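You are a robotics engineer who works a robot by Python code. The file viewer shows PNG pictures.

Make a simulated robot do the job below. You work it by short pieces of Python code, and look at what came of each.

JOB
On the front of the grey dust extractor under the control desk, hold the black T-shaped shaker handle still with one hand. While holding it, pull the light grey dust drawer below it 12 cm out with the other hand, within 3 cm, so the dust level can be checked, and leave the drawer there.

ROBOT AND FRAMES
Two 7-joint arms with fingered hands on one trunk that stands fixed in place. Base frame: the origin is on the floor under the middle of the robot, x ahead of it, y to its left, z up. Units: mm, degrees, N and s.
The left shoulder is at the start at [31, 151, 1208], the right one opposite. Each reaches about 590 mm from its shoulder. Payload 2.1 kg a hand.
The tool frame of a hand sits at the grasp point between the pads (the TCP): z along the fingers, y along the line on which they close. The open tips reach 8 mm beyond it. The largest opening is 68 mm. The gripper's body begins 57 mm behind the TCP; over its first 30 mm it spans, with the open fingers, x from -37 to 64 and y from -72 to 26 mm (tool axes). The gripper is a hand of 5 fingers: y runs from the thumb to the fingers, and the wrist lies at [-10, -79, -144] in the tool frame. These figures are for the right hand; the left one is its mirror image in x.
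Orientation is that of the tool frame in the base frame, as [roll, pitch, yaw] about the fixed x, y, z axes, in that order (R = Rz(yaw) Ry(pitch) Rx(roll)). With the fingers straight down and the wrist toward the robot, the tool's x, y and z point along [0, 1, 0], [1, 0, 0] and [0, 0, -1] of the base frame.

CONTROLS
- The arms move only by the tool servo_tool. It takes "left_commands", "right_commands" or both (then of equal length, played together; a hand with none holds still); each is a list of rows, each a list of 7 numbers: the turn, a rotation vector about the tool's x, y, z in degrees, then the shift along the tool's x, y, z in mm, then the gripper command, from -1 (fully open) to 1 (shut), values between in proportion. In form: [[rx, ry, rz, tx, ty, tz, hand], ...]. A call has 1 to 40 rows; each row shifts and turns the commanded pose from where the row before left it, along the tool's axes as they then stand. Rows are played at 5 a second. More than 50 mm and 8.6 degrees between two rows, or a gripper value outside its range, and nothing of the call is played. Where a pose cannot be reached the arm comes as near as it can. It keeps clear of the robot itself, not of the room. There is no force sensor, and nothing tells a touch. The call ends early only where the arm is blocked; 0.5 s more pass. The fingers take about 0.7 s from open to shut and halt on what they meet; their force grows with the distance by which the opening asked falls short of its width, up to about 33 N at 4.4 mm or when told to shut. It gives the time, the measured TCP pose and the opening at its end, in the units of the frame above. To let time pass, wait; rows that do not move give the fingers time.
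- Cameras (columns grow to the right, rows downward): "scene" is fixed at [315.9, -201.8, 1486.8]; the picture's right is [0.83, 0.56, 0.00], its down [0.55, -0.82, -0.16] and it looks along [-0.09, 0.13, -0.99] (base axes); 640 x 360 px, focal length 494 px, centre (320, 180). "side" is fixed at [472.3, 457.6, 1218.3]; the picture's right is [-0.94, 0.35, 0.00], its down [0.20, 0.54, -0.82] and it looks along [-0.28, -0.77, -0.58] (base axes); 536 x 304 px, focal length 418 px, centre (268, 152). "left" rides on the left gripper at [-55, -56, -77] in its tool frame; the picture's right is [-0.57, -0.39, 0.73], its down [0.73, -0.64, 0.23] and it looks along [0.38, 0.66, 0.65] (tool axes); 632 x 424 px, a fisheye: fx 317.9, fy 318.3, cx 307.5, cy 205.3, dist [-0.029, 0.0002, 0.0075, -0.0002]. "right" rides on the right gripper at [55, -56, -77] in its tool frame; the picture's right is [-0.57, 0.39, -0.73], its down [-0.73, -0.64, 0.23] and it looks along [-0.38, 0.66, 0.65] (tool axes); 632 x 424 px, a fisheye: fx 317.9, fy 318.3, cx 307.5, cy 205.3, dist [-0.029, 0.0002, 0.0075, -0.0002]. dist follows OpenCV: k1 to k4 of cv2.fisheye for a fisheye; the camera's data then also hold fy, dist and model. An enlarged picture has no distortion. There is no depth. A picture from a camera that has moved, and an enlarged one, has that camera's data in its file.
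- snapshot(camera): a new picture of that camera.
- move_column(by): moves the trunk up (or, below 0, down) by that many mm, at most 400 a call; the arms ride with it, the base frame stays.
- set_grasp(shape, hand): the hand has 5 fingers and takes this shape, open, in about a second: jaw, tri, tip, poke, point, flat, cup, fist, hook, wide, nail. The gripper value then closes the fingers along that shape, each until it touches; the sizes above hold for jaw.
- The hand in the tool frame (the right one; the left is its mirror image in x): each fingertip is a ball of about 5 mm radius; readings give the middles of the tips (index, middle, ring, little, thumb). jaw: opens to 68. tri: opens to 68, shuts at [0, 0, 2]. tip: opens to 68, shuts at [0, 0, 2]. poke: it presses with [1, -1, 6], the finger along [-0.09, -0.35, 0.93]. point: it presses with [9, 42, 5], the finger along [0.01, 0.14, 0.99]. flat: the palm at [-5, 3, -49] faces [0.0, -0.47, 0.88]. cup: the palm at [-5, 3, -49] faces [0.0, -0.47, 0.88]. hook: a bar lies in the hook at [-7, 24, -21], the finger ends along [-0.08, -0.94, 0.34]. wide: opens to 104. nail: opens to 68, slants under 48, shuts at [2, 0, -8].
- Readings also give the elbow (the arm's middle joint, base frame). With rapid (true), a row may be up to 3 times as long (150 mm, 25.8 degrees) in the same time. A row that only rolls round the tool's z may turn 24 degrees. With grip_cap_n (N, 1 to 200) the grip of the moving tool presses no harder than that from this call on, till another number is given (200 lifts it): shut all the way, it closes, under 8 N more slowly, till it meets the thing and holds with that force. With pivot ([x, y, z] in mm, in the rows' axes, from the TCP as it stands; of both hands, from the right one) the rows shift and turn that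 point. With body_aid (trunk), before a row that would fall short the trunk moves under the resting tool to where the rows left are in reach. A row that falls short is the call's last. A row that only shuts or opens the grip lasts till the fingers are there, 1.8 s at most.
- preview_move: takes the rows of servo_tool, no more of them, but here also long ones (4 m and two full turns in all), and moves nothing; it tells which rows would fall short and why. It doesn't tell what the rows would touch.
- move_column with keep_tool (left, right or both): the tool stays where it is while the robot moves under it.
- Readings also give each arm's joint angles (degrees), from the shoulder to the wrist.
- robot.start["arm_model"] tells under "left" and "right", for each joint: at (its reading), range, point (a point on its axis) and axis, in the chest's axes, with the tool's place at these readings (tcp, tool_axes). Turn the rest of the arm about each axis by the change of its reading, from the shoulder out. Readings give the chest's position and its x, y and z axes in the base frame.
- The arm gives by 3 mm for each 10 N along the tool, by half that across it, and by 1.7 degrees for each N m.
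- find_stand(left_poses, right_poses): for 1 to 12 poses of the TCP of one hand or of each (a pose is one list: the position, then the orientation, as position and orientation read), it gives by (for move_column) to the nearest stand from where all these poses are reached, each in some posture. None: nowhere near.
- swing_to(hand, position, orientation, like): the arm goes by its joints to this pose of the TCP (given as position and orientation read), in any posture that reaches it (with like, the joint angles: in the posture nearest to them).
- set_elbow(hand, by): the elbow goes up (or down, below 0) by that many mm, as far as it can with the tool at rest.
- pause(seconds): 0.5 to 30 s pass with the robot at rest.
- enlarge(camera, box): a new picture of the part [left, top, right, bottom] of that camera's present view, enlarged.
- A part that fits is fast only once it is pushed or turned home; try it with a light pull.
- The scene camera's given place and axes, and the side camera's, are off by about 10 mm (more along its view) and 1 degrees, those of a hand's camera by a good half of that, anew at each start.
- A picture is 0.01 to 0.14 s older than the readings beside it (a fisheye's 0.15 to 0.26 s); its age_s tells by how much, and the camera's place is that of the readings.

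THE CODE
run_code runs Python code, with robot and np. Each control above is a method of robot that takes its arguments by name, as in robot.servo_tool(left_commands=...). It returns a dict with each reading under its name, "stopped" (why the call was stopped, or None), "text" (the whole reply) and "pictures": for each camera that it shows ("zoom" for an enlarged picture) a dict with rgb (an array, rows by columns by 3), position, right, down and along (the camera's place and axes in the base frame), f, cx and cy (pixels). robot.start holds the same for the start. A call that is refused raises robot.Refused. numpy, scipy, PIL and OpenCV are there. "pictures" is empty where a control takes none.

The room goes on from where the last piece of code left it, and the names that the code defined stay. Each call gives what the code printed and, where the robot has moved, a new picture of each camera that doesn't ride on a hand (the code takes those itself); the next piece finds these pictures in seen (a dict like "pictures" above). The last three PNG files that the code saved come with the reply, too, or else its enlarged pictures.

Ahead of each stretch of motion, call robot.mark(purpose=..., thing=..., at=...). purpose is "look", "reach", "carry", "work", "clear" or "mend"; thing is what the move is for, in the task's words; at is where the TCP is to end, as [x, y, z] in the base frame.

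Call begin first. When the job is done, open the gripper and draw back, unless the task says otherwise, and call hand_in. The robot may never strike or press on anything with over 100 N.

Request:
begin()

```text
The code runs in /workdir/runs/start0.
t: 0.0
left_position: [300.6, -9.4, 941.3]
left_orientation: [-179.9, -0.1, 90.1]
left_opening: 67.7
left_shape: jaw
left_fingertips: [[-3.0, 37.9, 2.1], [6.4, 38.1, 2.4], [18.5, 38.5, 0.6], [27.6, 37.1, -11.6], [-0.2, -39.7, 0.2]]
left_joint angles: [35.0, 15.1, -64.5, 114.8, 2.1, -99.1, 65.8]
left_elbow: [154.5, 187.5, 1031.9]
right_position: [195.8, -228.9, 930.7]
right_orientation: [-179.9, 0.0, 90.2]
right_opening: 67.6
right_shape: jaw
right_fingertips: [[3.7, 38.2, 2.0], [-5.9, 39.5, 3.2], [-18.2, 40.0, -0.3], [-28.1, 37.3, -12.0], [0.1, -38.6, 1.4]]
right_joint angles: [-45.3, 33.6, 20.2, 144.0, 26.4, -61.2, 18.5]
right_elbow: [-83.4, -278.3, 1072.8]
trunk travel left (down, up): [-447.0, 456.0]
chest position: [12.7, -1.0, 1207.7]
chest axes: [[0.9988, 0.0003, -0.0491], [-0.0002, 1.0, 0.0012], [0.0491, -0.0012, 0.9988]]
at 0 s; pictures: scene, side
```

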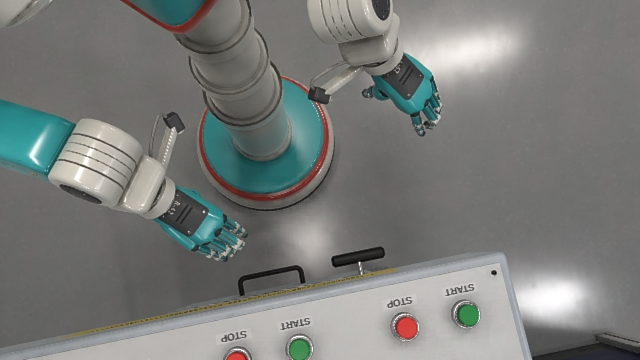

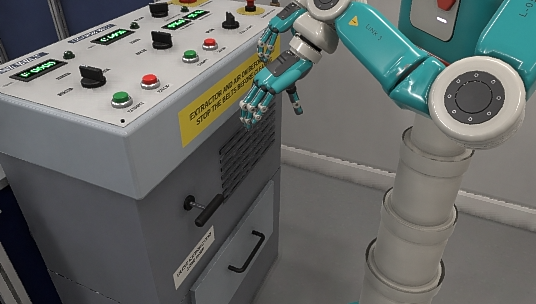

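```python
from PIL import Image
print(robot.start.keys())
for k,v in robot.start.items():
    if k not in ('pictures','text'): print(k,v)
for c,p in robot.start['pictures'].items():
    print(c,{k:v for k,v in p.items() if k!='rgb'})
Z={}
Z['s1']=robot.enlarge(camera='scene',box=[220,215,420,327])['pictures']['zoom']
Z['d1']=robot.enlarge(camera='side',box=[150,164,300,304])['pictures']['zoom']
for k,p in Z.items():
    print(k,p['rgb'].shape,{k:v for k,v in p.items() if k!='rgb'})
    Image.fromarray(p['rgb']).save(k+'.png')
```

```text
dict_keys(['stopped', 'text', 't', 'left_position', 'left_orientation', 'left_opening', 'left_shape', 'left_fingertips', 'left_joint angles', 'left_elbow', 'right_position', 'right_orientation', 'right_opening', 'right_shape', 'right_fingertips', 'right_joint angles', 'right_elbow', 'trunk travel left (down, up)', 'chest position', 'chest axes', 'pictures', 'arm_model'])
stopped None
t 0.0
left_position [300.6, -9.4, 941.3]
left_orientation [-179.9, -0.1, 90.1]
left_opening 67.7
left_shape jaw
left_fingertips [[-3.0, 37.9, 2.1], [6.4, 38.1, 2.4], [18.5, 38.5, 0.6], [27.6, 37.1, -11.6], [-0.2, -39.7, 0.2]]
left_joint angles [35.0, 15.1, -64.5, 114.8, 2.1, -99.1, 65.8]
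left_elbow [154.5, 187.5, 1031.9]
right_position [195.8, -228.9, 930.7]
right_orientation [-179.9, 0.0, 90.2]
right_opening 67.6
right_shape jaw
right_fingertips [[3.7, 38.2, 2.0], [-5.9, 39.5, 3.2], [-18.2, 40.0, -0.3], [-28.1, 37.3, -12.0], [0.1, -38.6, 1.4]]
right_joint angles [-45.3, 33.6, 20.2, 144.0, 26.4, -61.2, 18.5]
right_elbow [-83.4, -278.3, 1072.8]
trunk travel left (down, up) [-447.0, 456.0]
chest position [12.7, -1.0, 1207.7]
chest axes [[0.9988, 0.0003, -0.0491], [-0.0002, 1.0, 0.0012], [0.0491, -0.0012, 0.9988]]
arm_model {'left': {'at': [34.97, 15.07, -64.5, 114.78, 2.1, -99.14, 65.78], 'range': [[-66.0, 170.0], [-23.0, 147.0], [-147.0, 147.0], [2.0, 144.0], [-164.0, 164.0], [-115.0, 115.0], [-172.0, 172.0]], 'point': [[17.6, 93.2, 0.0], [17.6, 152.3, 0.0], [53.9, 169.3, -51.8], [151.1, 186.8, -171.3], [182.6, 125.4, -164.2], [211.3, 2.1, -111.7], [246.6, 2.0, -153.9]], 'axis': [[-0.0001, -1.0, 0.0012], [0.8183, 0.0007, 0.5748], [-0.555, -0.259, 0.7905], [-0.6743, -0.4164, -0.6099], [-0.2095, 0.8998, -0.3826], [-0.6998, -0.4113, -0.584], [-0.641, 0.0007, 0.7676]], 'slides': [False, False, False, False, False, False, False], 'tcp': [297.6, -8.0, -251.4], 'tool_axes': [[-0.0004, 1.0, -0.0012], [0.9988, 0.0005, 0.05], [0.05, -0.0012, -0.9988]]}, 'right': {'at': [-45.29, 33.63, 20.22, 144.02, 26.39, -61.25, 18.47], 'range': [[-66.0, 170.0], [-23.0, 147.0], [-147.0, 147.0], [2.0, 144.0], [-164.0, 164.0], [-115.0, 115.0], [-172.0, 172.0]], 'point': [[17.5, -90.2, 0.3], [17.5, -149.4, 0.3], [-21.2, -185.7, -38.1], [-91.2, -277.8, -141.2], [-22.6, -274.0, -150.3], [107.1, -235.7, -127.9], [142.4, -235.7, -170.2]], 'axis': [[-0.0001, -1.0, 0.0012], [-0.705, 0.0009, 0.7092], [-0.5905, -0.5545, -0.5863], [0.1248, -0.7806, 0.6124], [0.9463, 0.2792, 0.163], [0.2444,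 -0.9478, 0.2048], [0.6408, -0.0007, -0.7677]], 'slides': [False, False, False, False, False, False, False], 'tcp': [193.4, -225.9, -267.7], 'tool_axes': [[-0.0013, 1.0, -0.0019], [0.9988, 0.0013, 0.0497], [0.0497, -0.0018, -0.9988]]}}
scene {'position': array([ 315.9, -201.8, 1486.8]), 'right': array([0.8306, 0.5568, 0.    ]), 'down': array([ 0.5497, -0.82  , -0.1596]), 'along': array([-0.0888,  0.1325, -0.9872]), 'f': 494.5, 'cx': 320.0, 'cy': 180.0, 'age_s': 0.096}
right {'position': array([ 139.1, -174.6, 1008.7]), 'right': array([ 0.3889, -0.5665,  0.7265]), 'down': array([-0.6384, -0.7343, -0.2308]), 'along': array([ 0.6643, -0.3739, -0.6472]), 'f': 317.9, 'cx': 307.5, 'cy': 205.3, 'fy': 318.3, 'dist': array([-0.029 ,  0.0002,  0.0075, -0.0002]), 'model': 'fisheye', 'age_s': 0.197}
left {'position': array([ 243. ,  -64.7, 1020. ]), 'right': array([-0.3873, -0.565 , -0.7287]), 'down': array([-0.641 ,  0.733 , -0.2276]), 'along': array([ 0.6626,  0.3789, -0.646 ]), 'f': 317.9, 'cx': 307.5, 'cy': 205.3, 'fy': 318.3, 'dist': array([-0.029 ,  0.0002,  0.0075, -0.0002]), 'model': 'fisheye', 'age_s': 0.222}
side {'position': array([ 472.3,  457.6, 1218.3]), 'right': array([-0.9383,  0.3459,  0.    ]), 'down': array([ 0.199 ,  0.5397, -0.818 ]), 'along': array([-0.283 , -0.7675, -0.5752]), 'f': 417.6, 'cx': 268.0, 'cy': 152.0, 'age_s': 0.096}
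s1 (360, 640, 3) {'position': array([ 315.9, -201.8, 1486.8]), 'right': array([0.8306, 0.5568, 0.    ]), 'down': array([ 0.5497, -0.82  , -0.1596]), 'along': array([-0.0888,  0.1325, -0.9872]), 'f': 1582.5, 'cx': 320.0, 'cy': -111.2, 'age_s': 0.096}
d1 (304, 536, 3) {'position': array([ 472.3,  457.6, 1218.3]), 'right': array([-0.9383,  0.3459,  0.    ]), 'down': array([ 0.199 ,  0.5397, -0.818 ]), 'along': array([-0.283 , -0.7675, -0.5752]), 'f': 906.8, 'cx': 361.4, 'cy': -26.1, 'age_s': 0.096}
at 0 s; pictures: s1.png, d1.png
```

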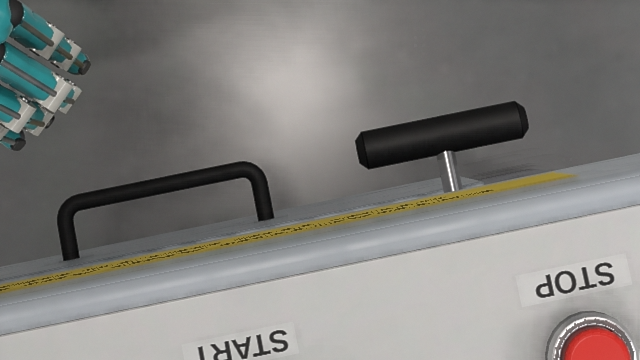

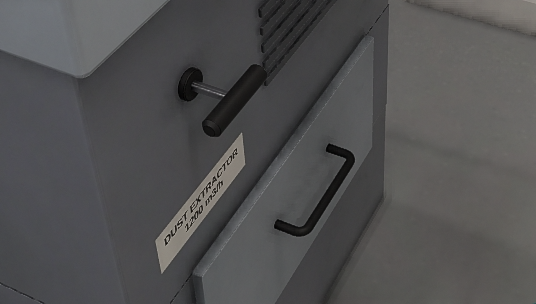

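```python
for c in ('left','right'):
    Image.fromarray(robot.start['pictures'][c]['rgb']).save(c+'.png')
import cv2
def ray(p,u,v):
    if p.get('model')=='fisheye':
        K=np.array([[p['f'],0,p['cx']],[0,p['fy'],p['cy']],[0,0,1.]])
        x,y=cv2.fisheye.undistortPoints(np.array([[[u,v]]],float),K,np.array(p['dist'],float))[0,0]
    else:
        x=(u-p['cx'])/p['f'];y=(v-p['cy'])/p['f']
    d=np.array(p['right'])*x+np.array(p['down'])*y+np.array(p['along'])
    return np.array(p['position'],float),d/np.linalg.norm(d)
def tri(*obs):
    A=np.zeros((3,3));b=np.zeros(3);rs=[]
    for p,u,v in obs:
        o,d=ray(p,u,v);M=np.eye(3)-np.outer(d,d);A+=M;b+=M@o;rs.append((o,M))
    X=np.linalg.solve(A,b)
    return X.round(1),[round(float(np.linalg.norm(M@(X-o))),1) for o,M in rs]
def proj(p,X):
    d=np.array(X,float)-p['position'];c=np.array([d@p['right'],d@p['down'],d@p['along']])
    if p.get('model')=='fisheye':
        r=np.hypot(c[0],c[1]);th=np.arctan2(r,c[2]);k=p['dist']
        td=th*(1+k[0]*th**2+k[1]*th**4+k[2]*th**6+k[3]*th**8)
        return np.array([p['cx']+p['f']*td*c[0]/r,p['cy']+p['fy']*td*c[1]/r])
    return np.array([p['cx']+p['f']*c[0]/c[2],p['cy']+p['f']*c[1]/c[2]])
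s,d=Z['s1'],Z['d1']
print('T near end(+y)',tri((s,526,118),(d,211,129)))
print('T far end',tri((s,359,151),(d,258,72)))
print('bar base near',tri((s,266,219),(d,277,225)))
print('bar base far',tri((s,70,259),(d,329,148)))
print('bar corner near',tri((s,254,171),(d,302,232)))
print('bar corner far',tri((s,66,208),(d,351,157)))
```

```text
T near end(+y) (array([ 397.9, -129.9,  644.9]), [0.4, 0.4])
T far end (array([ 336.4, -193.5,  640.7]), [1.5, 1.5])
bar base near (array([ 314.3, -267.7,  323.7]), [1.2, 1.2])
bar base far (array([ 212.9, -369.4,  322.6]), [1.0, 1.0])
bar corner near (array([ 288.6, -244.4,  326.7]), [1.8, 1.8])
bar corner far (array([ 190.7, -341.6,  324.9]), [1.6, 1.6])
at 0 s; pictures: left.png, right.png
```

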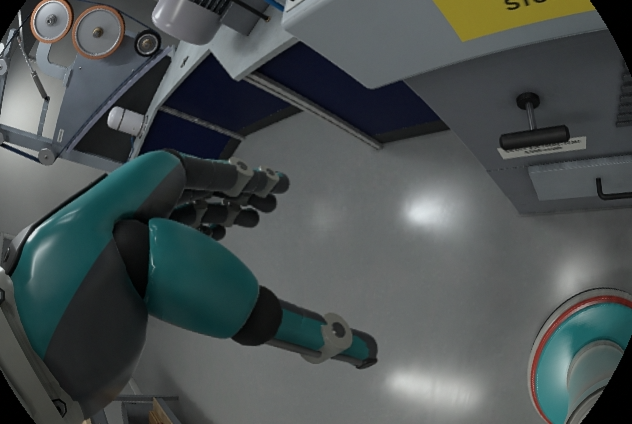

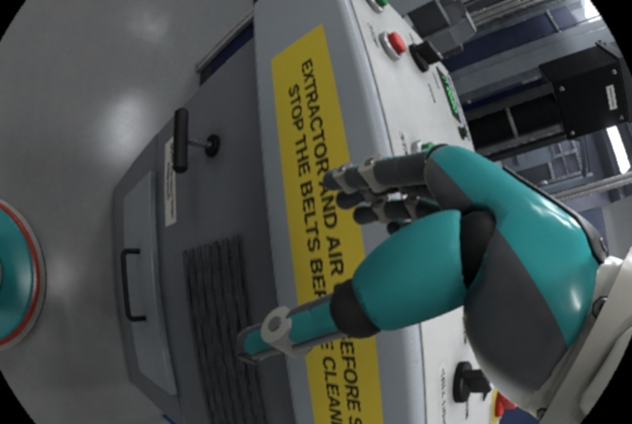

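```python
Z['r1']=robot.enlarge(camera='right',box=[130,90,280,190])['pictures']['zoom']
Z['r2']=robot.enlarge(camera='right',box=[60,230,210,340])['pictures']['zoom']
Z['l1']=robot.enlarge(camera='left',box=[470,80,632,220])['pictures']['zoom']
for k in ('r1','r2','l1'):
    p=Z[k]
    print(k,p['rgb'].shape,{k:v for k,v in p.items() if k!='rgb'})
    Image.fromarray(p['rgb']).save(k+'.png')
```

```text
r1 (632, 632, 3) {'position': array([ 139.1, -174.6, 1008.7]), 'right': array([ 0.3889, -0.5665,  0.7265]), 'down': array([-0.6384, -0.7343, -0.2308]), 'along': array([ 0.6643, -0.3739, -0.6472]), 'f': 1083.2, 'cx': 725.7, 'cy': 577.4, 'age_s': 0.197}
r2 (632, 632, 3) {'position': array([ 139.1, -174.6, 1008.7]), 'right': array([ 0.3889, -0.5665,  0.7265]), 'down': array([-0.6384, -0.7343, -0.2308]), 'along': array([ 0.6643, -0.3739, -0.6472]), 'f': 792.5, 'cx': 883.9, 'cy': 43.7, 'age_s': 0.197}
l1 (632, 632, 3) {'position': array([ 243. ,  -64.7, 1020. ]), 'right': array([-0.3873, -0.565 , -0.7287]), 'down': array([-0.641 ,  0.733 , -0.2276]), 'along': array([ 0.6626,  0.3789, -0.646 ]), 'f': 467.2, 'cx': -264.8, 'cy': 470.6, 'age_s': 0.222}
at 0 s; pictures: r1.png, r2.png, l1.png
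```

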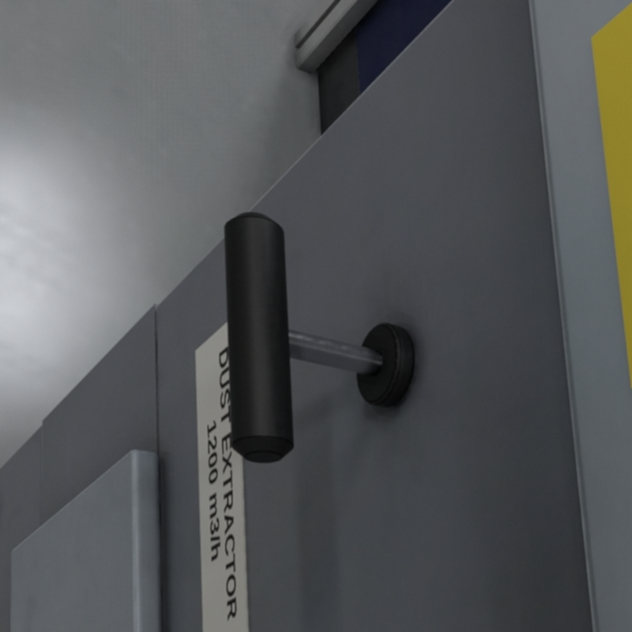

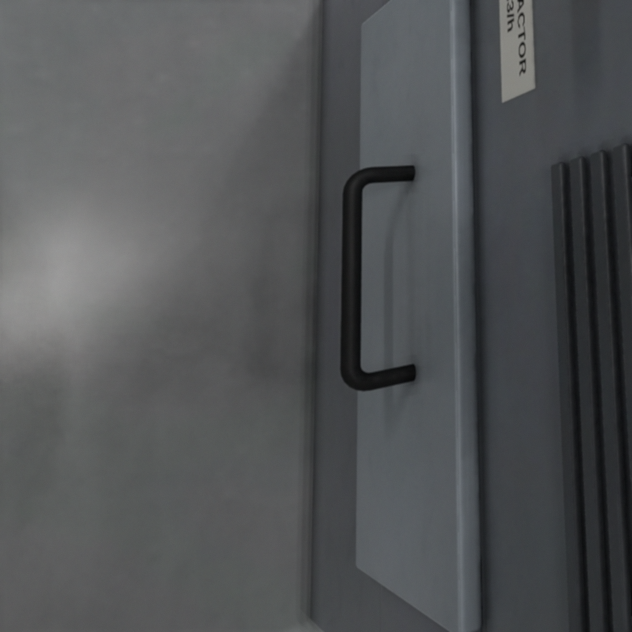

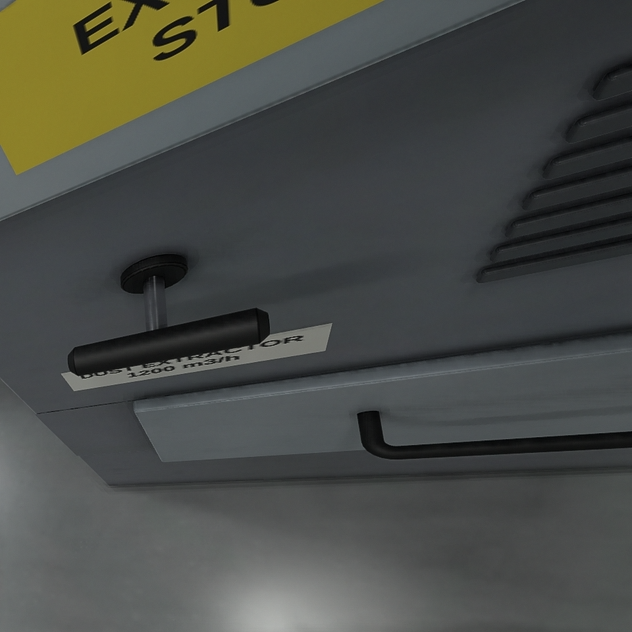

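```python
r1,r2,l1=Z['r1'],Z['r2'],Z['l1']
S0=robot.start['pictures']
print('T near end(+y)',tri((s,526,118),(d,211,129),(r1,254,218),(l1,70,364)))
print('T far end',tri((s,359,151),(d,258,72),(r1,263,454),(l1,268,322)))
print('T stem base',tri((d,194,85),(r1,376,362),(l1,154,280)))
print('bar base near',tri((s,266,219),(d,277,225),(r2,414,173),(l1,369,414)))
print('bar base far',tri((s,70,259),(d,329,148),(r2,414,372)))
print('bar corner near',tri((s,254,171),(d,302,232),(r2,355,181),(l1,376,448)))
print('bar corner far',tri((s,66,208),(d,351,157),(r2,354,378)))
print('drawer top near front',tri((d,202,276),(r1,135,451),(l1,134,410)))
print('drawer top far front',tri((d,374,37),(r2,457,630)))
print('drawer bot near front',tri((r1,12,550),(r2,362,23),(l1,163,461)))
print('label',tri((d,156,241),(r1,226,324)),tri((d,242,133),(r2,535,89),(l1,332,323)))
print('yellow bottom near',tri((S0['side'],182,148),(r1,592,39),(l1,18,175)))
print('yellow top near',tri((S0['side'],178,112),(S0['right'],322,25),(s,575,175)))
print('screw',tri((S0['side'],122,121),(S0['scene'],494,272)))
print('green',tri((S0['side'],120,96),(S0['scene'],468,315)))
print('red',tri((S0['side'],150,78),(S0['scene'],406,327),(S0['right'],397,42)))
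Z['d2']=robot.enlarge(camera='side',box=[60,60,300,230])['pictures']['zoom']
Z['s2']=robot.enlarge(camera='scene',box=[380,220,580,360])['pictures']['zoom']
for k in ('d2','s2'):
    p=Z[k]
    Image.fromarray(p['rgb']).save(k+'.png')
```

```text
T near end(+y) (array([ 404.6, -126.6,  662.3]), [9.3, 11.8, 8.8, 7.8])
T far end (array([ 344.5, -190.3,  657.4]), [10.4, 11.1, 8.8, 8.1])
T stem base (array([ 409.5, -188.7,  660.2]), [12.6, 7.2, 5.6])
bar base near (array([ 324.8, -263.9,  343.4]), [11.9, 11.5, 11.3, 8.7])
bar base far (array([ 222. , -365. ,  338.3]), [8.8, 8.8, 14.3])
bar corner near (array([ 299. , -241.4,  343.1]), [11.9, 9.7, 7.5, 11.3])
bar corner far (array([ 199.6, -337.1,  339.2]), [9.2, 7.2, 13.2])
drawer top near front (array([ 434.5, -157.6,  427.7]), [13.6, 7.3, 6.9])
drawer top far front (array([ 122.8, -465.7,  420.6]), [9.7, 9.7])
drawer bot near front (array([ 444.2, -161.2,  202.9]), [0.5, 0.6, 0.9])
label (array([ 467.4, -139.4,  517.1]), [7.5, 7.5]) (array([ 360.4, -252.4,  520. ]), [13.2, 7.4, 6.0])
yellow bottom near (array([ 413.1, -152.1,  820.1]), [11.6, 6.7, 5.2])
yellow top near (array([ 404.5, -155.7,  887.3]), [8.7, 9.2, 4.2])
screw (array([ 490.2, -101.8,  908.2]), [0.3, 0.3])
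green (array([ 486.7, -160.4,  919.3]), [0.2, 0.2])
red (array([ 435.7, -206.4,  930. ]), [8.2, 3.7, 8.0])
at 0 s; pictures: d2.png, s2.png
```

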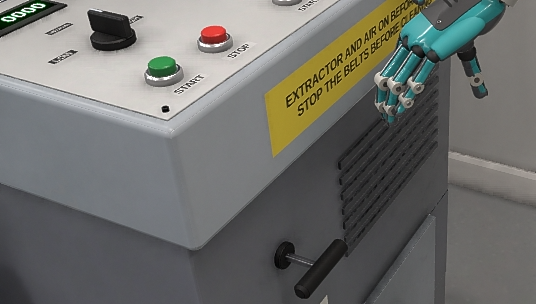

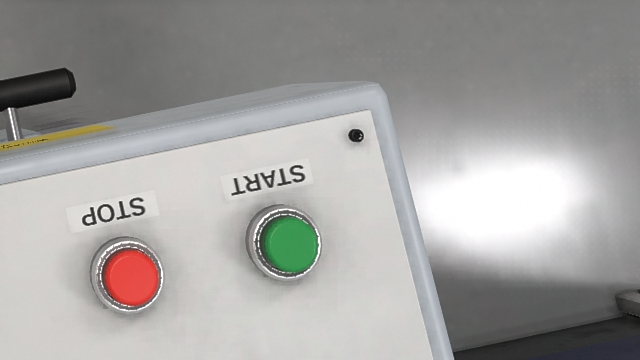

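```python
from scipy.spatial.transform import Rotation as Rot
from PIL import ImageDraw
def pose(r,h): return np.array(r[h+'_position'],float),Rot.from_euler('xyz',r[h+'_orientation'],degrees=True).as_matrix()
def tips(r,h):
    p,R=pose(r,h); return p+np.array(r[h+'_fingertips'])@R.T
Z['s3']=robot.enlarge(camera='scene',box=[340,70,470,143])['pictures']['zoom']
Z['s4']=robot.enlarge(camera='scene',box=[160,200,290,273])['pictures']['zoom']
Z['d3']=robot.enlarge(camera='side',box=[190,30,370,132])['pictures']['zoom']
for k in ('s3','s4','d3'):
    im=Image.fromarray(Z[k]['rgb']).resize((Z[k]['rgb'].shape[1]*2,Z[k]['rgb'].shape[0]*2),Image.LANCZOS);dr=ImageDraw.Draw(im)
    for h in ('left','right'):
        for i,X in enumerate(tips(robot.start,h)):
            u,v=proj(Z[k],X)*2
            dr.ellipse([u-3,v-3,u+3,v+3],outline='red');dr.text((u+4,v),h[0]+str(i),fill='yellow')
            print(k,h,i,round(u/2,1),round(v/2,1))
    im.save(k+'.png')
```

```text
s3 left 0 438.2 302.0
s3 left 1 459.9 270.0
s3 left 2 490.6 226.8
s3 left 3 519.1 176.1
s3 left 4 163.8 110.9
s3 right 0 -453.7 818.6
s3 right 1 -472.4 857.3
s3 right 2 -504.2 903.8
s3 right 3 -548.7 934.1
s3 right 4 -736.4 645.9
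s4 left 0 1324.4 -338.0
s4 left 1 1346.1 -370.0
s4 left 2 1376.8 -413.2
s4 left 3 1405.3 -463.9
s4 left 4 1050.0 -529.1
s4 right 0 432.5 178.6
s4 right 1 413.8 217.3
s4 right 2 382.0 263.8
s4 right 3 337.5 294.1
s4 right 4 149.8 5.9
d3 left 0 150.0 248.0
d3 left 1 155.9 258.5
d3 left 2 163.2 268.3
d3 left 3 171.9 253.2
d3 left 4 311.3 218.0
d3 right 0 211.8 69.9
d3 right 1 204.5 66.4
d3 right 2 197.1 54.1
d3 right 3 195.7 30.0
d3 right 4 324.8 50.4
at 0 s; pictures: s3.png, s4.png, d3.png
```

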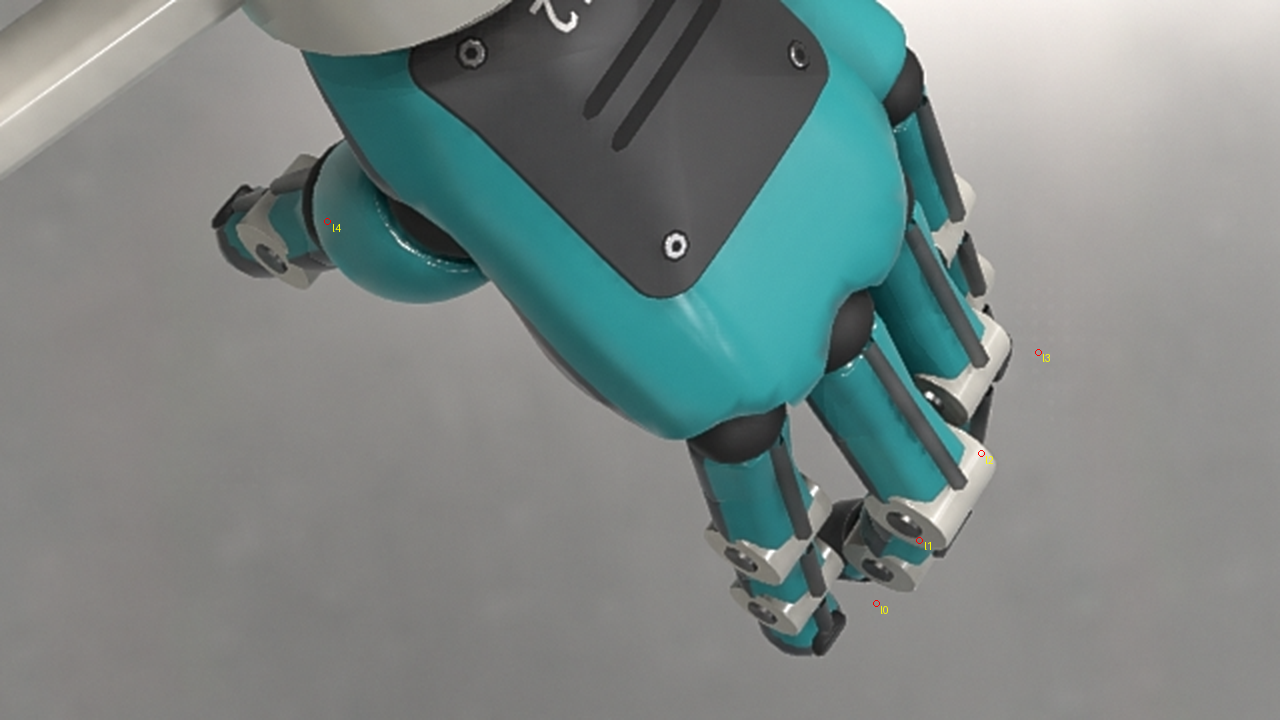

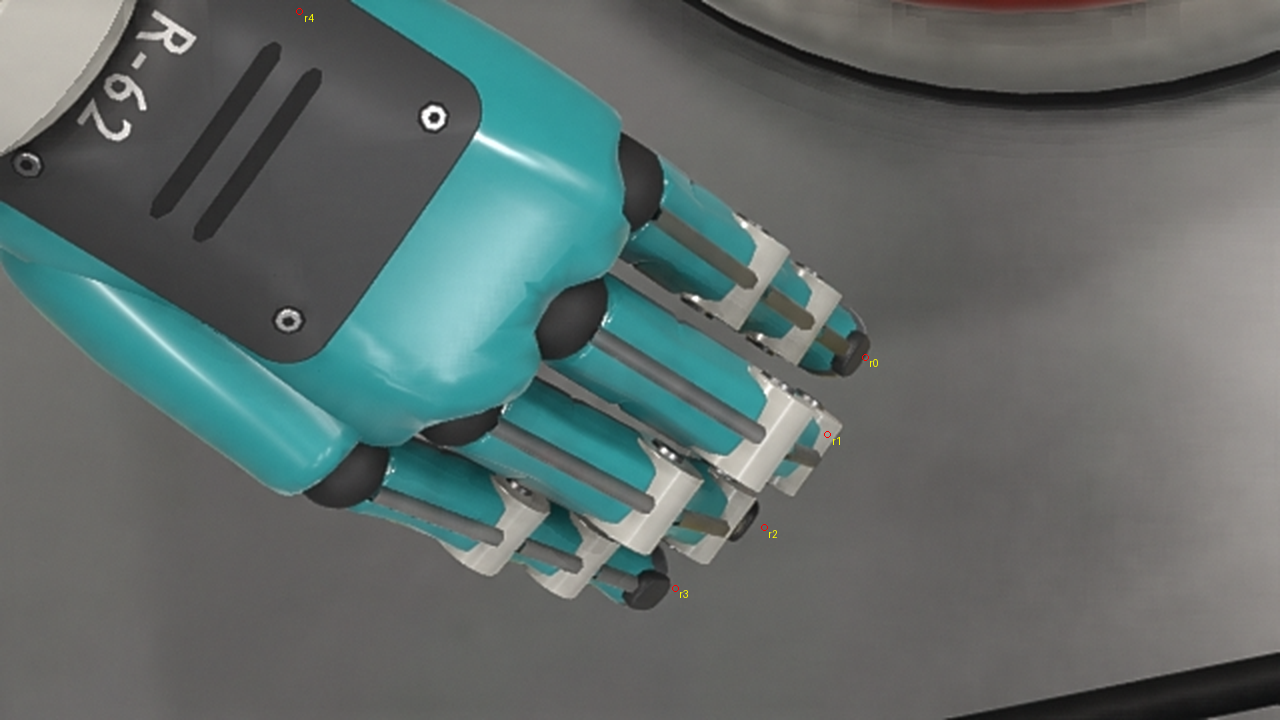

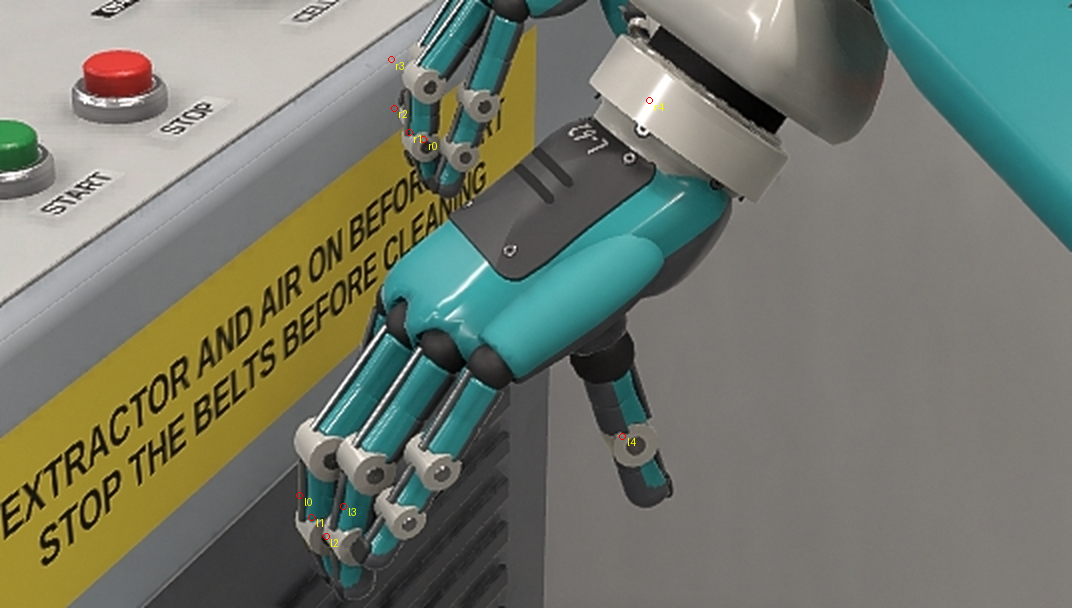

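```python
from scipy.optimize import least_squares
TL,TR=tips(robot.start,'left'),tips(robot.start,'right')
known=[('scene',Z['s3'],803/2,632/2,TL[0]),('scene',Z['s3'],243/2,243/2,TL[4]),('scene',Z['s4'],838/2,347/2,TR[0]),('scene',Z['s4'],642/2,580/2,TR[3]),
('side',Z['d3'],648/2,486/2,TL[4]),('side',Z['d3'],371/2,553/2,TL[3]),('side',Z['d3'],448/2,181/2,TR[0])]
sc,sd='scene','side'
pts={'Tn':[(sc,s,526,118),(sd,d,211,129),('right',r1,254,218),('left',l1,70,364)],
'Tf':[(sc,s,359,151),(sd,d,258,72),('right',r1,263,454),('left',l1,268,322)],
'stem':[(sd,d,194,85),('right',r1,376,362),('left',l1,154,280)],
'bn':[(sc,s,266,219),(sd,d,277,225),('right',r2,414,173),('left',l1,369,414)],
'bf':[(sc,s,70,259),(sd,d,329,148),('right',r2,414,372)],
'cn':[(sc,s,254,171),(sd,d,302,232),('right',r2,355,181),('left',l1,376,448)],
'cf':[(sc,s,66,208),(sd,d,351,157),('right',r2,354,378)],
'dtn':[(sd,d,202,276),('right',r1,135,451),('left',l1,134,410)],
'dtf':[(sd,d,374,37),('right',r2,457,630)],
'dbn':[('right',r1,12,550),('right',r2,362,23),('left',l1,163,461)],
'lab1':[(sd,d,156,241),('right',r1,226,324)],
'lab2':[(sd,d,242,133),('right',r2,535,89),('left',l1,332,323)],
'lab3':[(sd,d,161,274),('right',r1,195,350),('left',l1,74,391)],
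'lab4':[(sd,d,245,165),('right',r2,502,102),('left',l1,326,351)],
'yb':[(sd,Z['d2'],273,157),('right',r1,592,39),('left',l1,18,175)],
'yt':[(sd,Z['d2'],264,93),('right',S0['right'],322,25)],
'screw':[(sd,Z['d2'],165,108),(sc,Z['s2'],356,135)],
'green':[(sd,Z['d2'],161,64),(sc,Z['s2'],290,245)],
'red':[(sd,Z['d2'],213,32),(sc,Z['s2'],131,278),('right',S0['right'],399,42)]}
cams=['scene','side','left','right']
def adj(p,c):
    R=Rot.from_rotvec(np.radians(c[3:])).as_matrix();q=dict(p)
    q['position']=p['position']+c[:3]
    for k in('right','down','along'):q[k]=R@p[k]
    return q
names=list(pts)
X0=np.array([tri(*[o[1:] for o in pts[n]])[0] for n in names])
def rres(p,u,v,X):
    o,dd=ray(p,u,v);w=X-o;e=w-dd*(w@dd);return e
def res(x):
    C=dict(zip(cams,x[:24].reshape(4,6)));X=dict(zip(names,x[24:].reshape(-1,3)));r=[]
    for c in cams:
        k=1 if c in(sc,sd) else .55
        r+=list(C[c][:3]/(8*k))+list(C[c][3:]/(.8*k))
    for c,p,u,v,P in known:r+=list(rres(adj(p,C[c]),u,v,P)/2)
    for n in names:
        for c,p,u,v in pts[n]:r+=list(rres(adj(p,C[c]),u,v,X[n])/1.5)
    for a,b in(('Tn','Tf'),('Tn','stem'),('bn','bf'),('cn','cf'),('bn','cn'),('dtn','dtf'),('lab1','lab2'),('lab3','lab4')):r.append((X[a][2]-X[b][2])/1)
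    for a,b in(('dtn','dbn'),('lab1','lab3'),('lab2','lab4'),('yb','yt')):r+=list((X[a][:2]-X[b][:2])/1.5)
    return np.array(r)
sol=least_squares(res,np.r_[np.zeros(24),X0.ravel()],loss='soft_l1')
CAL=dict(zip(cams,sol.x[:24].reshape(4,6)));X=dict(zip(names,sol.x[24:].reshape(-1,3)))
np.set_printoptions(precision=2,suppress=True,linewidth=150)
print(CAL,sol.cost)
for a,b in(('Tn','Tf'),('bn','bf'),('cn','cf'),('dtn','dtf'),('lab1','lab2'),('lab3','lab4')):
    w=X[a]-X[b];print(a,b,np.linalg.norm(w),np.degrees(np.arctan2(w[1],w[0])))
w=X['dtn']-X['dtf'];ang=np.arctan2(w[1],w[0])
U=np.array([np.cos(ang),np.sin(ang),0]);N=np.array([-U[1],U[0],0])
for n in names:print(n,X[n],'u,n',round(X[n]@U,1),round(X[n]@N,1))
```

```text
{'scene': array([-1.36,  3.64, 11.68, -0.07, -0.74,  0.08]), 'side': array([ 1.86, -2.52,  8.69, -0.35, -0.21,  0.24]), 'left': array([-2.63, -0.85, -1.55, -0.07,  0.33, -0.12]), 'right': array([-4.38,  1.57, -0.19, -0.  ,  0.13,  0.06])} 15.693902466937818
Tn Tf 87.88035351491054 45.73321828159495
bn bf 140.31166095675502 45.23499681124684
cn cf 134.4793669365907 44.70148375616815
dtn dtf 431.2988630140304 44.83820069145196
lab1 lab2 157.69150305758626 45.55814914412185
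lab3 lab4 158.93569015678446 45.19304185889512
Tn [ 406.49 -127.77  664.25] u,n 198.2 -377.2
Tf [ 345.15 -190.7   663.82] u,n 110.3 -378.6
stem [ 407.28 -191.15  664.2 ] u,n 154.0 -422.7
bn [ 326.31 -264.36  352.29] u,n 45.0 -417.5
bf [ 227.5  -363.98  352.21] u,n -95.3 -418.5
cn [ 300.77 -241.95  352.48] u,n 42.7 -383.6
cf [ 205.18 -336.55  352.6 ] u,n -91.8 -383.3
dtn [ 431.22 -160.21  434.17] u,n 192.8 -417.7
dtf [ 125.39 -464.32  434.34] u,n -238.5 -417.7
dbn [ 431.08 -160.14  221.46] u,n 192.8 -417.5
lab1 [ 468.45 -141.76  525.32] u,n 232.2 -430.8
lab2 [ 358.04 -254.35  525.56] u,n 74.5 -432.8
lab3 [ 470.   -141.06  478.24] u,n 233.8 -431.4
lab4 [ 358.   -253.82  478.06] u,n 74.9 -432.4
yb [ 410.92 -154.54  823.05] u,n 182.4 -399.3
yt [ 410.58 -154.98  892.21] u,n 181.9 -399.4
screw [495.03 -99.56 925.04] u,n 280.8 -419.6
green [ 492.02 -157.4   935.74] u,n 237.9 -458.5
red [ 442.56 -206.85  936.1 ] u,n 168.0 -458.7
at 0 s; pictures: none, as the robot has not moved
```

```python
ang=np.radians(45.0);U=np.array([np.cos(ang),np.sin(ang),0]);N=np.array([-U[1],U[0],0]);EZ=np.array([0,0,1.])
def W(u,n,z):return u*U+n*N+z*EZ
def unz(P):P=np.array(P);return np.array([P@U,P@N,P[2]]).round(1)
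for n in names:print(n,unz(X[n]))
def Rg(tilt,yaw=0):
    # tilt: angle of tool z from straight down toward the cabinet
    t=np.radians(tilt);z=-EZ*np.cos(t)-N*np.sin(t);y=-N*np.cos(t)+EZ*np.sin(t)
    R=np.c_[np.cross(y,z),y,z]
    return Rot.from_euler('z',yaw,degrees=True).as_matrix()@R
def eul(R):return [float(a) for a in Rot.from_matrix(R).as_euler('xyz',degrees=True)]
def P6(p,R):return [float(a) for a in p]+eul(R)
Tc=(X['Tn']+X['Tf'])/2
print(Tc,unz(Tc))
for tl in (30,45,60,75,90):
    r=robot.find_stand(left_poses=[P6(Tc,Rg(tl)),P6(Tc-70*Rg(tl)[:,2],Rg(tl))]);print('L',tl,r['text'])
for tr in (0,15,30,45,60):
    B=W(-25,-381,352)
    r=robot.find_stand(right_poses=[P6(B,Rg(tr)),P6(B+60*N,Rg(tr)),P6(B+120*N,Rg(tr))]);print('R',tr,r['text'])
    r=robot.find_stand(left_poses=[P6(Tc,Rg(60))],right_poses=[P6(B,Rg(tr)),P6(B+60*N,Rg(tr)),P6(B+120*N,Rg(tr))]);print('LR',tr,r['text'])
```

```text
Tn [ 197.1 -377.8  664.2]
Tf [ 109.2 -378.9  663.8]
stem [ 152.8 -423.2  664.2]
bn [  43.8 -417.7  352.3]
bf [ -96.5 -418.2  352.2]
cn [  41.6 -383.8  352.5]
cf [ -92.9 -383.1  352.6]
dtn [ 191.6 -418.2  434.2]
dtf [-239.7 -417.   434.3]
dbn [ 191.6 -418.1  221.5]
lab1 [ 231.  -431.5  525.3]
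lab2 [  73.3 -433.   525.6]
lab3 [ 232.6 -432.1  478.2]
lab4 [  73.7 -432.6  478.1]
yb [ 181.3 -399.8  823.1]
yt [ 180.7 -399.9  892.2]
screw [ 279.6 -420.4  925. ]
green [ 236.6 -459.2  935.7]
red [ 166.7 -459.2  936.1]
[ 375.82 -159.23  664.03] [ 153.1 -378.3  664. ]
L 30 by: -300.0
L 45 by: -300.0
L 60 by: -400.0
L 75 by: -400.0
L 90 by: -400.0
R 0 by: -400.0
LR 0 by: -400.0
R 15 by: None
LR 15 by: None
R 30 by: None
LR 30 by: None
R 45 by: None
LR 45 by: None
R 60 by: None
LR 60 by: None
at 0 s; pictures: scene, side
```

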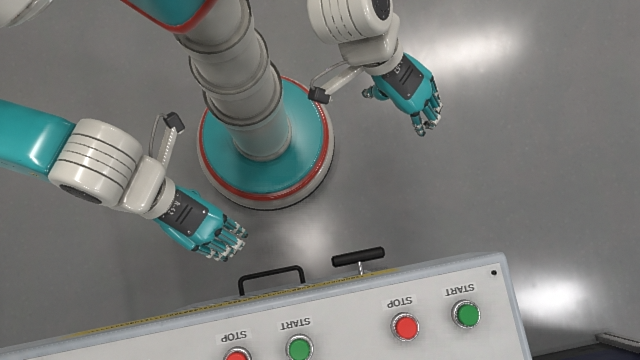

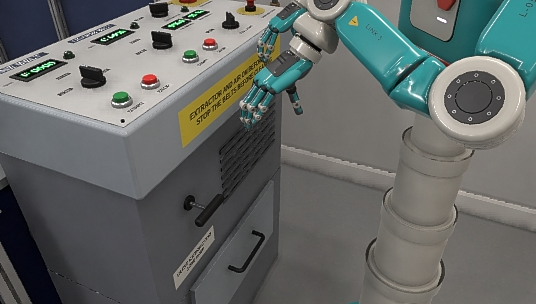

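```python
for u in (-10,-30,-50):
  for tr in (-10,0,5,10,15,25):
    out=[]
    for pull in (0,120,140):
        B=W(u,-381+pull,352)
        r=robot.find_stand(right_poses=[P6(B,Rg(tr))]);out.append(r['by'])
    print(u,tr,out)
for tl in (20,30,40,45,50,55):
    r=robot.find_stand(left_poses=[P6(Tc,Rg(tl))]);print('L',tl,r['text'])
```

```text
-10 -10 [-400.0, -400.0, -400.0]
-10 0 [-400.0, None, None]
-10 5 [-400.0, None, None]
-10 10 [-400.0, None, None]
-10 15 [-400.0, None, None]
-10 25 [-400.0, None, None]
-30 -10 [-400.0, -400.0, -400.0]
-30 0 [-400.0, -400.0, None]
-30 5 [-400.0, None, None]
-30 10 [-400.0, None, None]
-30 15 [-400.0, None, None]
-30 25 [-400.0, None, None]
-50 -10 [-400.0, -400.0, -400.0]
-50 0 [-400.0, -400.0, None]
-50 5 [-400.0, None, None]
-50 10 [-400.0, None, None]
-50 15 [-400.0, None, None]
-50 25 [-400.0, None, None]
L 20 by: -300.0
L 30 by: -300.0
L 40 by: -300.0
L 45 by: -300.0
L 50 by: -400.0
L 55 by: -400.0
at 0 s; pictures: scene, side
```

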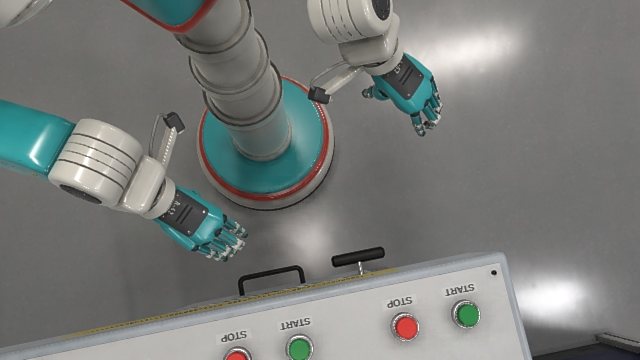

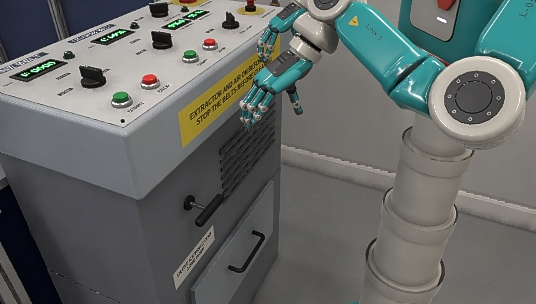

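```python
def A(p,c):return adj(p,CAL[c])
pL,RL=pose(robot.start,'left')
s3,d3=A(Z['s3'],'scene'),A(Z['d3'],'side')
for n,a,b in(('mid MCP',(850,325),(402,320)),('mid PIP',(935,490),(316,455)),('mid DIP',(895,555),(315,535)),('ring MCP',(895,205),(440,350)),('ring PIP',(965,375),(365,468)),('little MCP',(900,85),(490,368)),('thumb IP',(285,225),(635,445)),('thumb MCP',(330,205),(603,360))):
    P,e=tri((s3,a[0]/2,a[1]/2),(d3,b[0]/2,b[1]/2));print(n,(P-pL)@RL,e)
# desk lower edge
d2=A(Z['d2'],'side')
def onplane(p,u,v,nv,c):
    o,dd=ray(p,u,v);return o+dd*(c-o@nv)/(dd@nv)
print('desk lower corner',unz(onplane(d2,198,249,N,-400)),'upper',unz(onplane(d2,172,135,N,-400)))
print('vent',unz(onplane(d2,347,255,N,-428)),unz(onplane(d2,340,163,N,-428)),unz(onplane(d2,437,150,N,-428)))
# bar centre line
s1=A(Z['s1'],'scene');dd1=A(Z['d1'],'side')
for uv in((160,176),(160,191),(160,183.5)):print(unz(onplane(s1,*uv,EZ,352.4)))
for uv in((440,116),(447,152)):print(unz(onplane(s1,*uv,EZ,664)))
AM=robot.start['arm_model']
def chest(r):return np.array(r['chest position']),np.array(r['chest axes']).T
def fk(h,q,ch):
    m=AM[h];R=np.eye(3);t=np.zeros(3);P=[]
    for a0,a,pt,ax in zip(m['at'],q,m['point'],m['axis']):
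        pt=np.array(pt);P.append(R@pt+t)
        Ri=Rot.from_rotvec(np.radians(a-a0)*np.array(ax)/np.linalg.norm(ax)).as_matrix()
        t=R@(pt-Ri@pt)+t;R=R@Ri
    c,C=ch
    return c+C@(R@np.array(m['tcp'])+t),C@R@np.array(m['tool_axes']).T,np.array([c+C@p for p in P])
for h in('left','right'):
    p,R,P=fk(h,robot.start[h+'_joint angles'],chest(robot.start));print(p,eul(R));print(P)
```

```text
mid MCP [  8.36  22.52 -56.12] [0.3, 0.3]
mid PIP [  8.37  41.97 -27.66] [1.1, 1.1]
mid DIP [ 6.84 43.   -7.06] [0.7, 0.7]
ring MCP [ 22.86  19.34 -55.19] [0.1, 0.1]
ring PIP [ 21.19  36.38 -29.83] [0.2, 0.2]
little MCP [ 34.57  12.66 -55.36] [0.1, 0.1]
thumb IP [ -0.72 -37.22 -10.34] [1.0, 1.0]
thumb MCP [ -3.79 -31.16 -32.05] [2.2, 2.2]
desk lower corner [ 298.9 -400.   799.2] upper [ 297.8 -400.   915.5]
vent [  24.3 -428.   559.1] [  22.1 -428.   707. ] [-267.9 -428.   550. ]
[ -24.2 -373.8  352.4]
[ -26.1 -384.2  352.4]
[ -25.1 -379.   352.4]
[ 153.6 -368.5  664. ]
[ 153.4 -387.4  664. ]
[297.8   -8.58 942.15] [179.89375071980805, 0.02891166703429135, 90.03849300981243]
[[  30.26   92.21 1206.95]
 [  30.25  151.31 1207.02]
 [  63.98  168.41 1153.54]
 [ 155.25  186.16 1029.49]
 [ 187.08  124.77 1034.97]
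 [ 218.32    1.4  1085.85]
 [ 251.55    1.34 1042.  ]]
[ 192.74 -226.38  930.44] [179.95766663170468, -0.03466874649393944, 90.05324266043273]
[[  30.21  -91.2  1207.03]
 [  30.22 -150.4  1206.96]
 [ -10.33 -186.63 1170.46]
 [ -85.34 -278.56 1070.78]
 [ -17.28 -274.75 1058.29]
 [ 113.38 -236.5  1074.28]
 [ 146.57 -236.4  1030.3 ]]
at 0 s; pictures: none, as the robot has not moved
```

```python
from scipy.spatial.transform import Slerp
from scipy.interpolate import CubicSpline
def rows_from(p0,R0,poses,grips):
    rows=[];p,R=p0,R0
    for (q,Q),g in zip(poses,grips):
        rv=Rot.from_matrix(R.T@Q).as_rotvec(degrees=True);t=R.T@(q-p)
        rows.append([float(a) for a in np.r_[rv,t,g]]);p,R=q,Q
    return rows
def ease(n):
    s_=np.arange(1,n+1)/n;return .35*s_+.65*(s_*s_*(3-2*s_))
def bez(ctrl,s_):
    c=[np.array(a,float) for a in ctrl]
    while len(c)>1:c=[a*(1-s_)+b*s_ for a,b in zip(c[:-1],c[1:])]
    return c[0]
def path(ctrl,R0,R1,n,rot_end=1.):
    sl=Slerp([0,1],Rot.from_matrix([R0,R1]))
    return [(bez(ctrl,s_),sl(min(1,s_/rot_end)).as_matrix()) for s_ in ease(n)]
def show(r):
    print('stopped',r['stopped'],'t',r['t'],'chest',r['chest position'],r['chest axes'][0])
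    for h in('left','right'):
        if h+'_position' in r:print(h,r[h+'_position'],unz(r[h+'_position']),r[h+'_orientation'],r[h+'_opening'],'q',r[h+'_joint angles'],'elbow',unz(r[h+'_elbow']))
robot.mark(purpose='reach',thing='black T-shaped shaker handle',at=[float(a) for a in Tc.round()])
r=robot.move_column(by=-230);print(r['text'])
last=r
pL,RL=pose(r,'left');pR,RR=pose(r,'right')
RT=Rg(45);preL=Tc-65*RT[:,2]
PL=path([pL,preL],RL,RT,10)
rowsL=rows_from(pL,RL,PL,[-1]*10)
print(np.array(rowsL))
print(robot.preview_move(left_commands=rowsL)['text'])
```

```text
t: 3.3
left_position: [300.7, -10.4, 714.0]
left_orientation: [-179.9, -0.1, 90.1]
left_opening: 67.7
left_shape: jaw
left_fingertips: [[-3.0, 37.9, 2.1], [6.4, 38.1, 2.4], [18.5, 38.5, 0.6], [27.6, 37.1, -11.6], [-0.2, -39.7, 0.2]]
left_joint angles: [18.6, 2.6, -47.8, 120.9, -18.6, -99.4, 41.9]
left_elbow: [105.6, 141.7, 762.3]
right_position: [189.6, -229.3, 684.3]
right_orientation: [-174.5, -0.1, 90.1]
right_opening: 67.6
right_shape: jaw
right_fingertips: [[3.7, 38.2, 2.0], [-5.9, 39.5, 3.2], [-18.2, 40.0, -0.3], [-28.1, 37.3, -12.0], [0.1, -38.6, 1.4]]
right_joint angles: [-44.7, 31.7, 21.1, 144.2, 27.0, -61.3, 16.3]
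right_elbow: [-75.1, -274.4, 849.4]
trunk travel left (down, up): [-217.0, 686.0]
chest position: [36.8, -0.9, 977.6]
chest axes: [[0.9874, 0.0002, -0.1584], [0.0, 1.0, 0.0014], [0.1584, -0.0014, 0.9874]]
[[ -2.27  -0.94   2.27  -6.19   2.26   0.2   -1.  ]
 [ -3.61  -1.5    3.6   -9.67   3.95   0.62  -1.  ]
 [ -4.61  -1.91   4.6  -11.98   5.74   1.46  -1.  ]
 [ -5.27  -2.19   5.27 -13.08   7.47   2.68  -1.  ]
 [ -5.61  -2.33   5.6  -13.     8.86   4.14  -1.  ]
 [ -5.61  -2.33   5.6  -11.89   9.6    5.55  -1.  ]
 [ -5.27  -2.19   5.27 -10.04   9.49   6.56  -1.  ]
 [ -4.61  -1.91   4.6   -7.76   8.48   6.82  -1.  ]
 [ -3.61  -1.5    3.6   -5.35   6.64   6.06  -1.  ]
 [ -2.27  -0.94   2.27  -3.01   4.13   4.17  -1.  ]]
every row is in reach
left fingertips at the last pose, as now bent (base frame): [[358.0, -149.0, 734.0], [367.0, -142.0, 734.0], [374.0, -133.0, 736.0], [374.0, -118.0, 743.0], [322.0, -107.0, 680.0]]
at 3 s; pictures: scene, side
```

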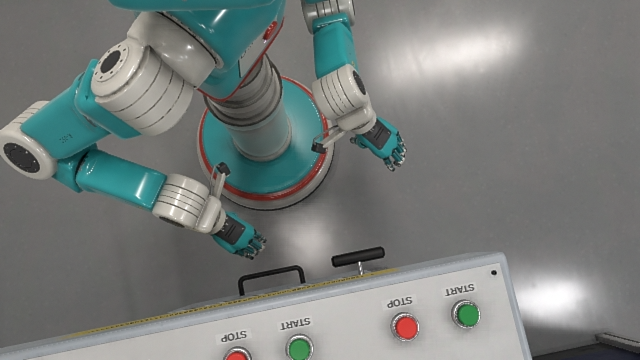

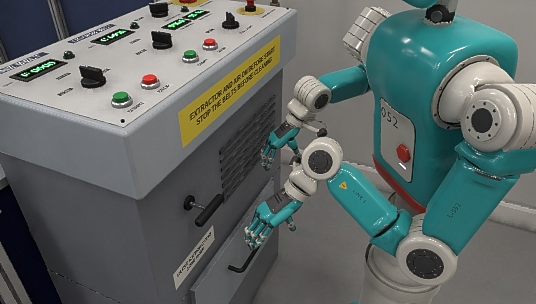

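```python
RB=Rg(10);upR=W(-25,-340,625)
n=11
PL=path([pL,preL],RL,RT,n);PR=path([pR,upR],RR,RB,n)
rowsL=rows_from(pL,RL,PL,[-1]*n);rowsR=rows_from(pR,RR,PR,list(np.linspace(-1,0,n)))
pv=robot.preview_move(left_commands=rowsL,right_commands=rowsR);print(pv['text'])
if pv['text'].startswith('every row is in reach'):
    robot.mark(purpose='reach',thing='black T-shaped shaker handle',at=[float(a) for a in preL.round()])
    r=robot.servo_tool(left_commands=rowsL,right_commands=rowsR);show(r);last=r
    print(r['right_fingertips'])
```

```text
every row is in reach
left fingertips at the last pose, as now bent (base frame): [[358.0, -148.0, 734.0], [367.0, -142.0, 734.0], [374.0, -132.0, 736.0], [374.0, -118.0, 743.0], [322.0, -107.0, 680.0]]
right fingertips at the last pose, as now bent (base frame): [[251.0, -281.0, 629.0], [244.0, -289.0, 628.0], [236.0, -297.0, 631.0], [226.0, -301.0, 642.0], [194.0, -230.0, 617.0]]
stopped None t 6.5 chest [37.5, -1.0, 978.5] [0.9874, 0.0001, -0.1582]
left [340.5, -125.7, 708.2] [ 151.9 -329.7  708.2] [134.8, 0.1, 45.0] 67.7 q [22.8, 8.3, -57.5, 93.3, -31.1, -16.9, 47.7] elbow [200.2  29.1 766.9]
right [220.7, -256.5, 623.9] [ -25.3 -337.4  623.9] [170.1, 0.1, 45.1] 34.2 q [-29.5, 6.6, 7.0, 124.2, -28.1, -54.6, 56.2] elbow [-168.9  -85.3  791.8]
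[[3.8, 21.7, 3.4], [-7.7, 21.5, 2.7], [-18.2, 22.1, -0.3], [-28.0, 23.4, -8.2], [-0.5, -21.7, 3.3]]
at 7 s; pictures: scene, side
```

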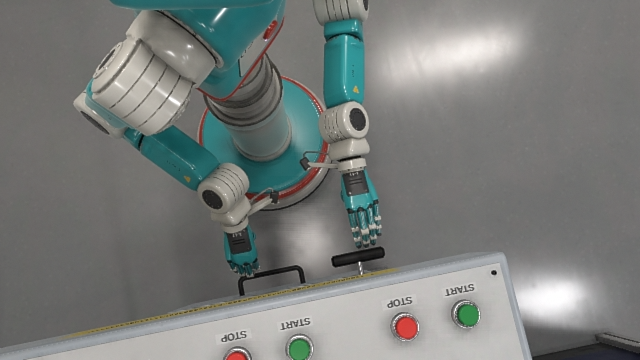

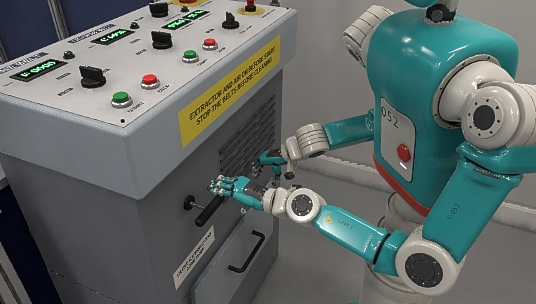

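```python
H1={c:robot.snapshot(camera=c)['pictures'][c] for c in('left','right')};H1r=last
robot.mark(purpose='reach',thing='light grey dust drawer',at=[float(a) for a in W(-25,-338,455).round()])
r=robot.move_column(by=-170,keep_tool='left');show(r);last=r
H2={c:robot.snapshot(camera=c)['pictures'][c] for c in('left','right')};H2r=last
def over(p,P,name,k=1):
    im=Image.fromarray(p['rgb']);im=im.resize((im.width*k,im.height*k),Image.LANCZOS);dr=ImageDraw.Draw(im)
    for n_,x in P.items():
        u,v=proj(p,x)*k;dr.ellipse([u-2,v-2,u+2,v+2],outline='red');dr.text((u+4,v),n_,fill='yellow')
    im.save(name+'.png')
def tp(r,h):return {h[0]+str(i):x for i,x in enumerate(tips(r,h))}
over(H2['left'],{**X,**tp(r,'left')},'hl',2);over(H2['right'],{**X,**tp(r,'right')},'hr',2)
```

```text
stopped None t 9.7 chest [69.2, -0.3, 808.0] [0.9553, 0.0003, -0.2955]
left [340.3, -125.8, 708.3] [ 151.7 -329.6  708.3] [134.8, 0.1, 45.0] 67.7 q [51.4, 6.1, -60.2, 130.7, -3.9, -66.3, 34.8] elbow [263.1 -48.  630. ]
right [221.1, -257.3, 454.7] [ -25.6 -338.3  454.7] [170.1, 0.1, 45.1] 34.2 q [-30.7, 12.5, 4.5, 128.2, -31.1, -54.3, 66.7] elbow [-179.4 -102.2  640.6]
at 10 s; pictures: scene, side, hl.png, hr.png
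```

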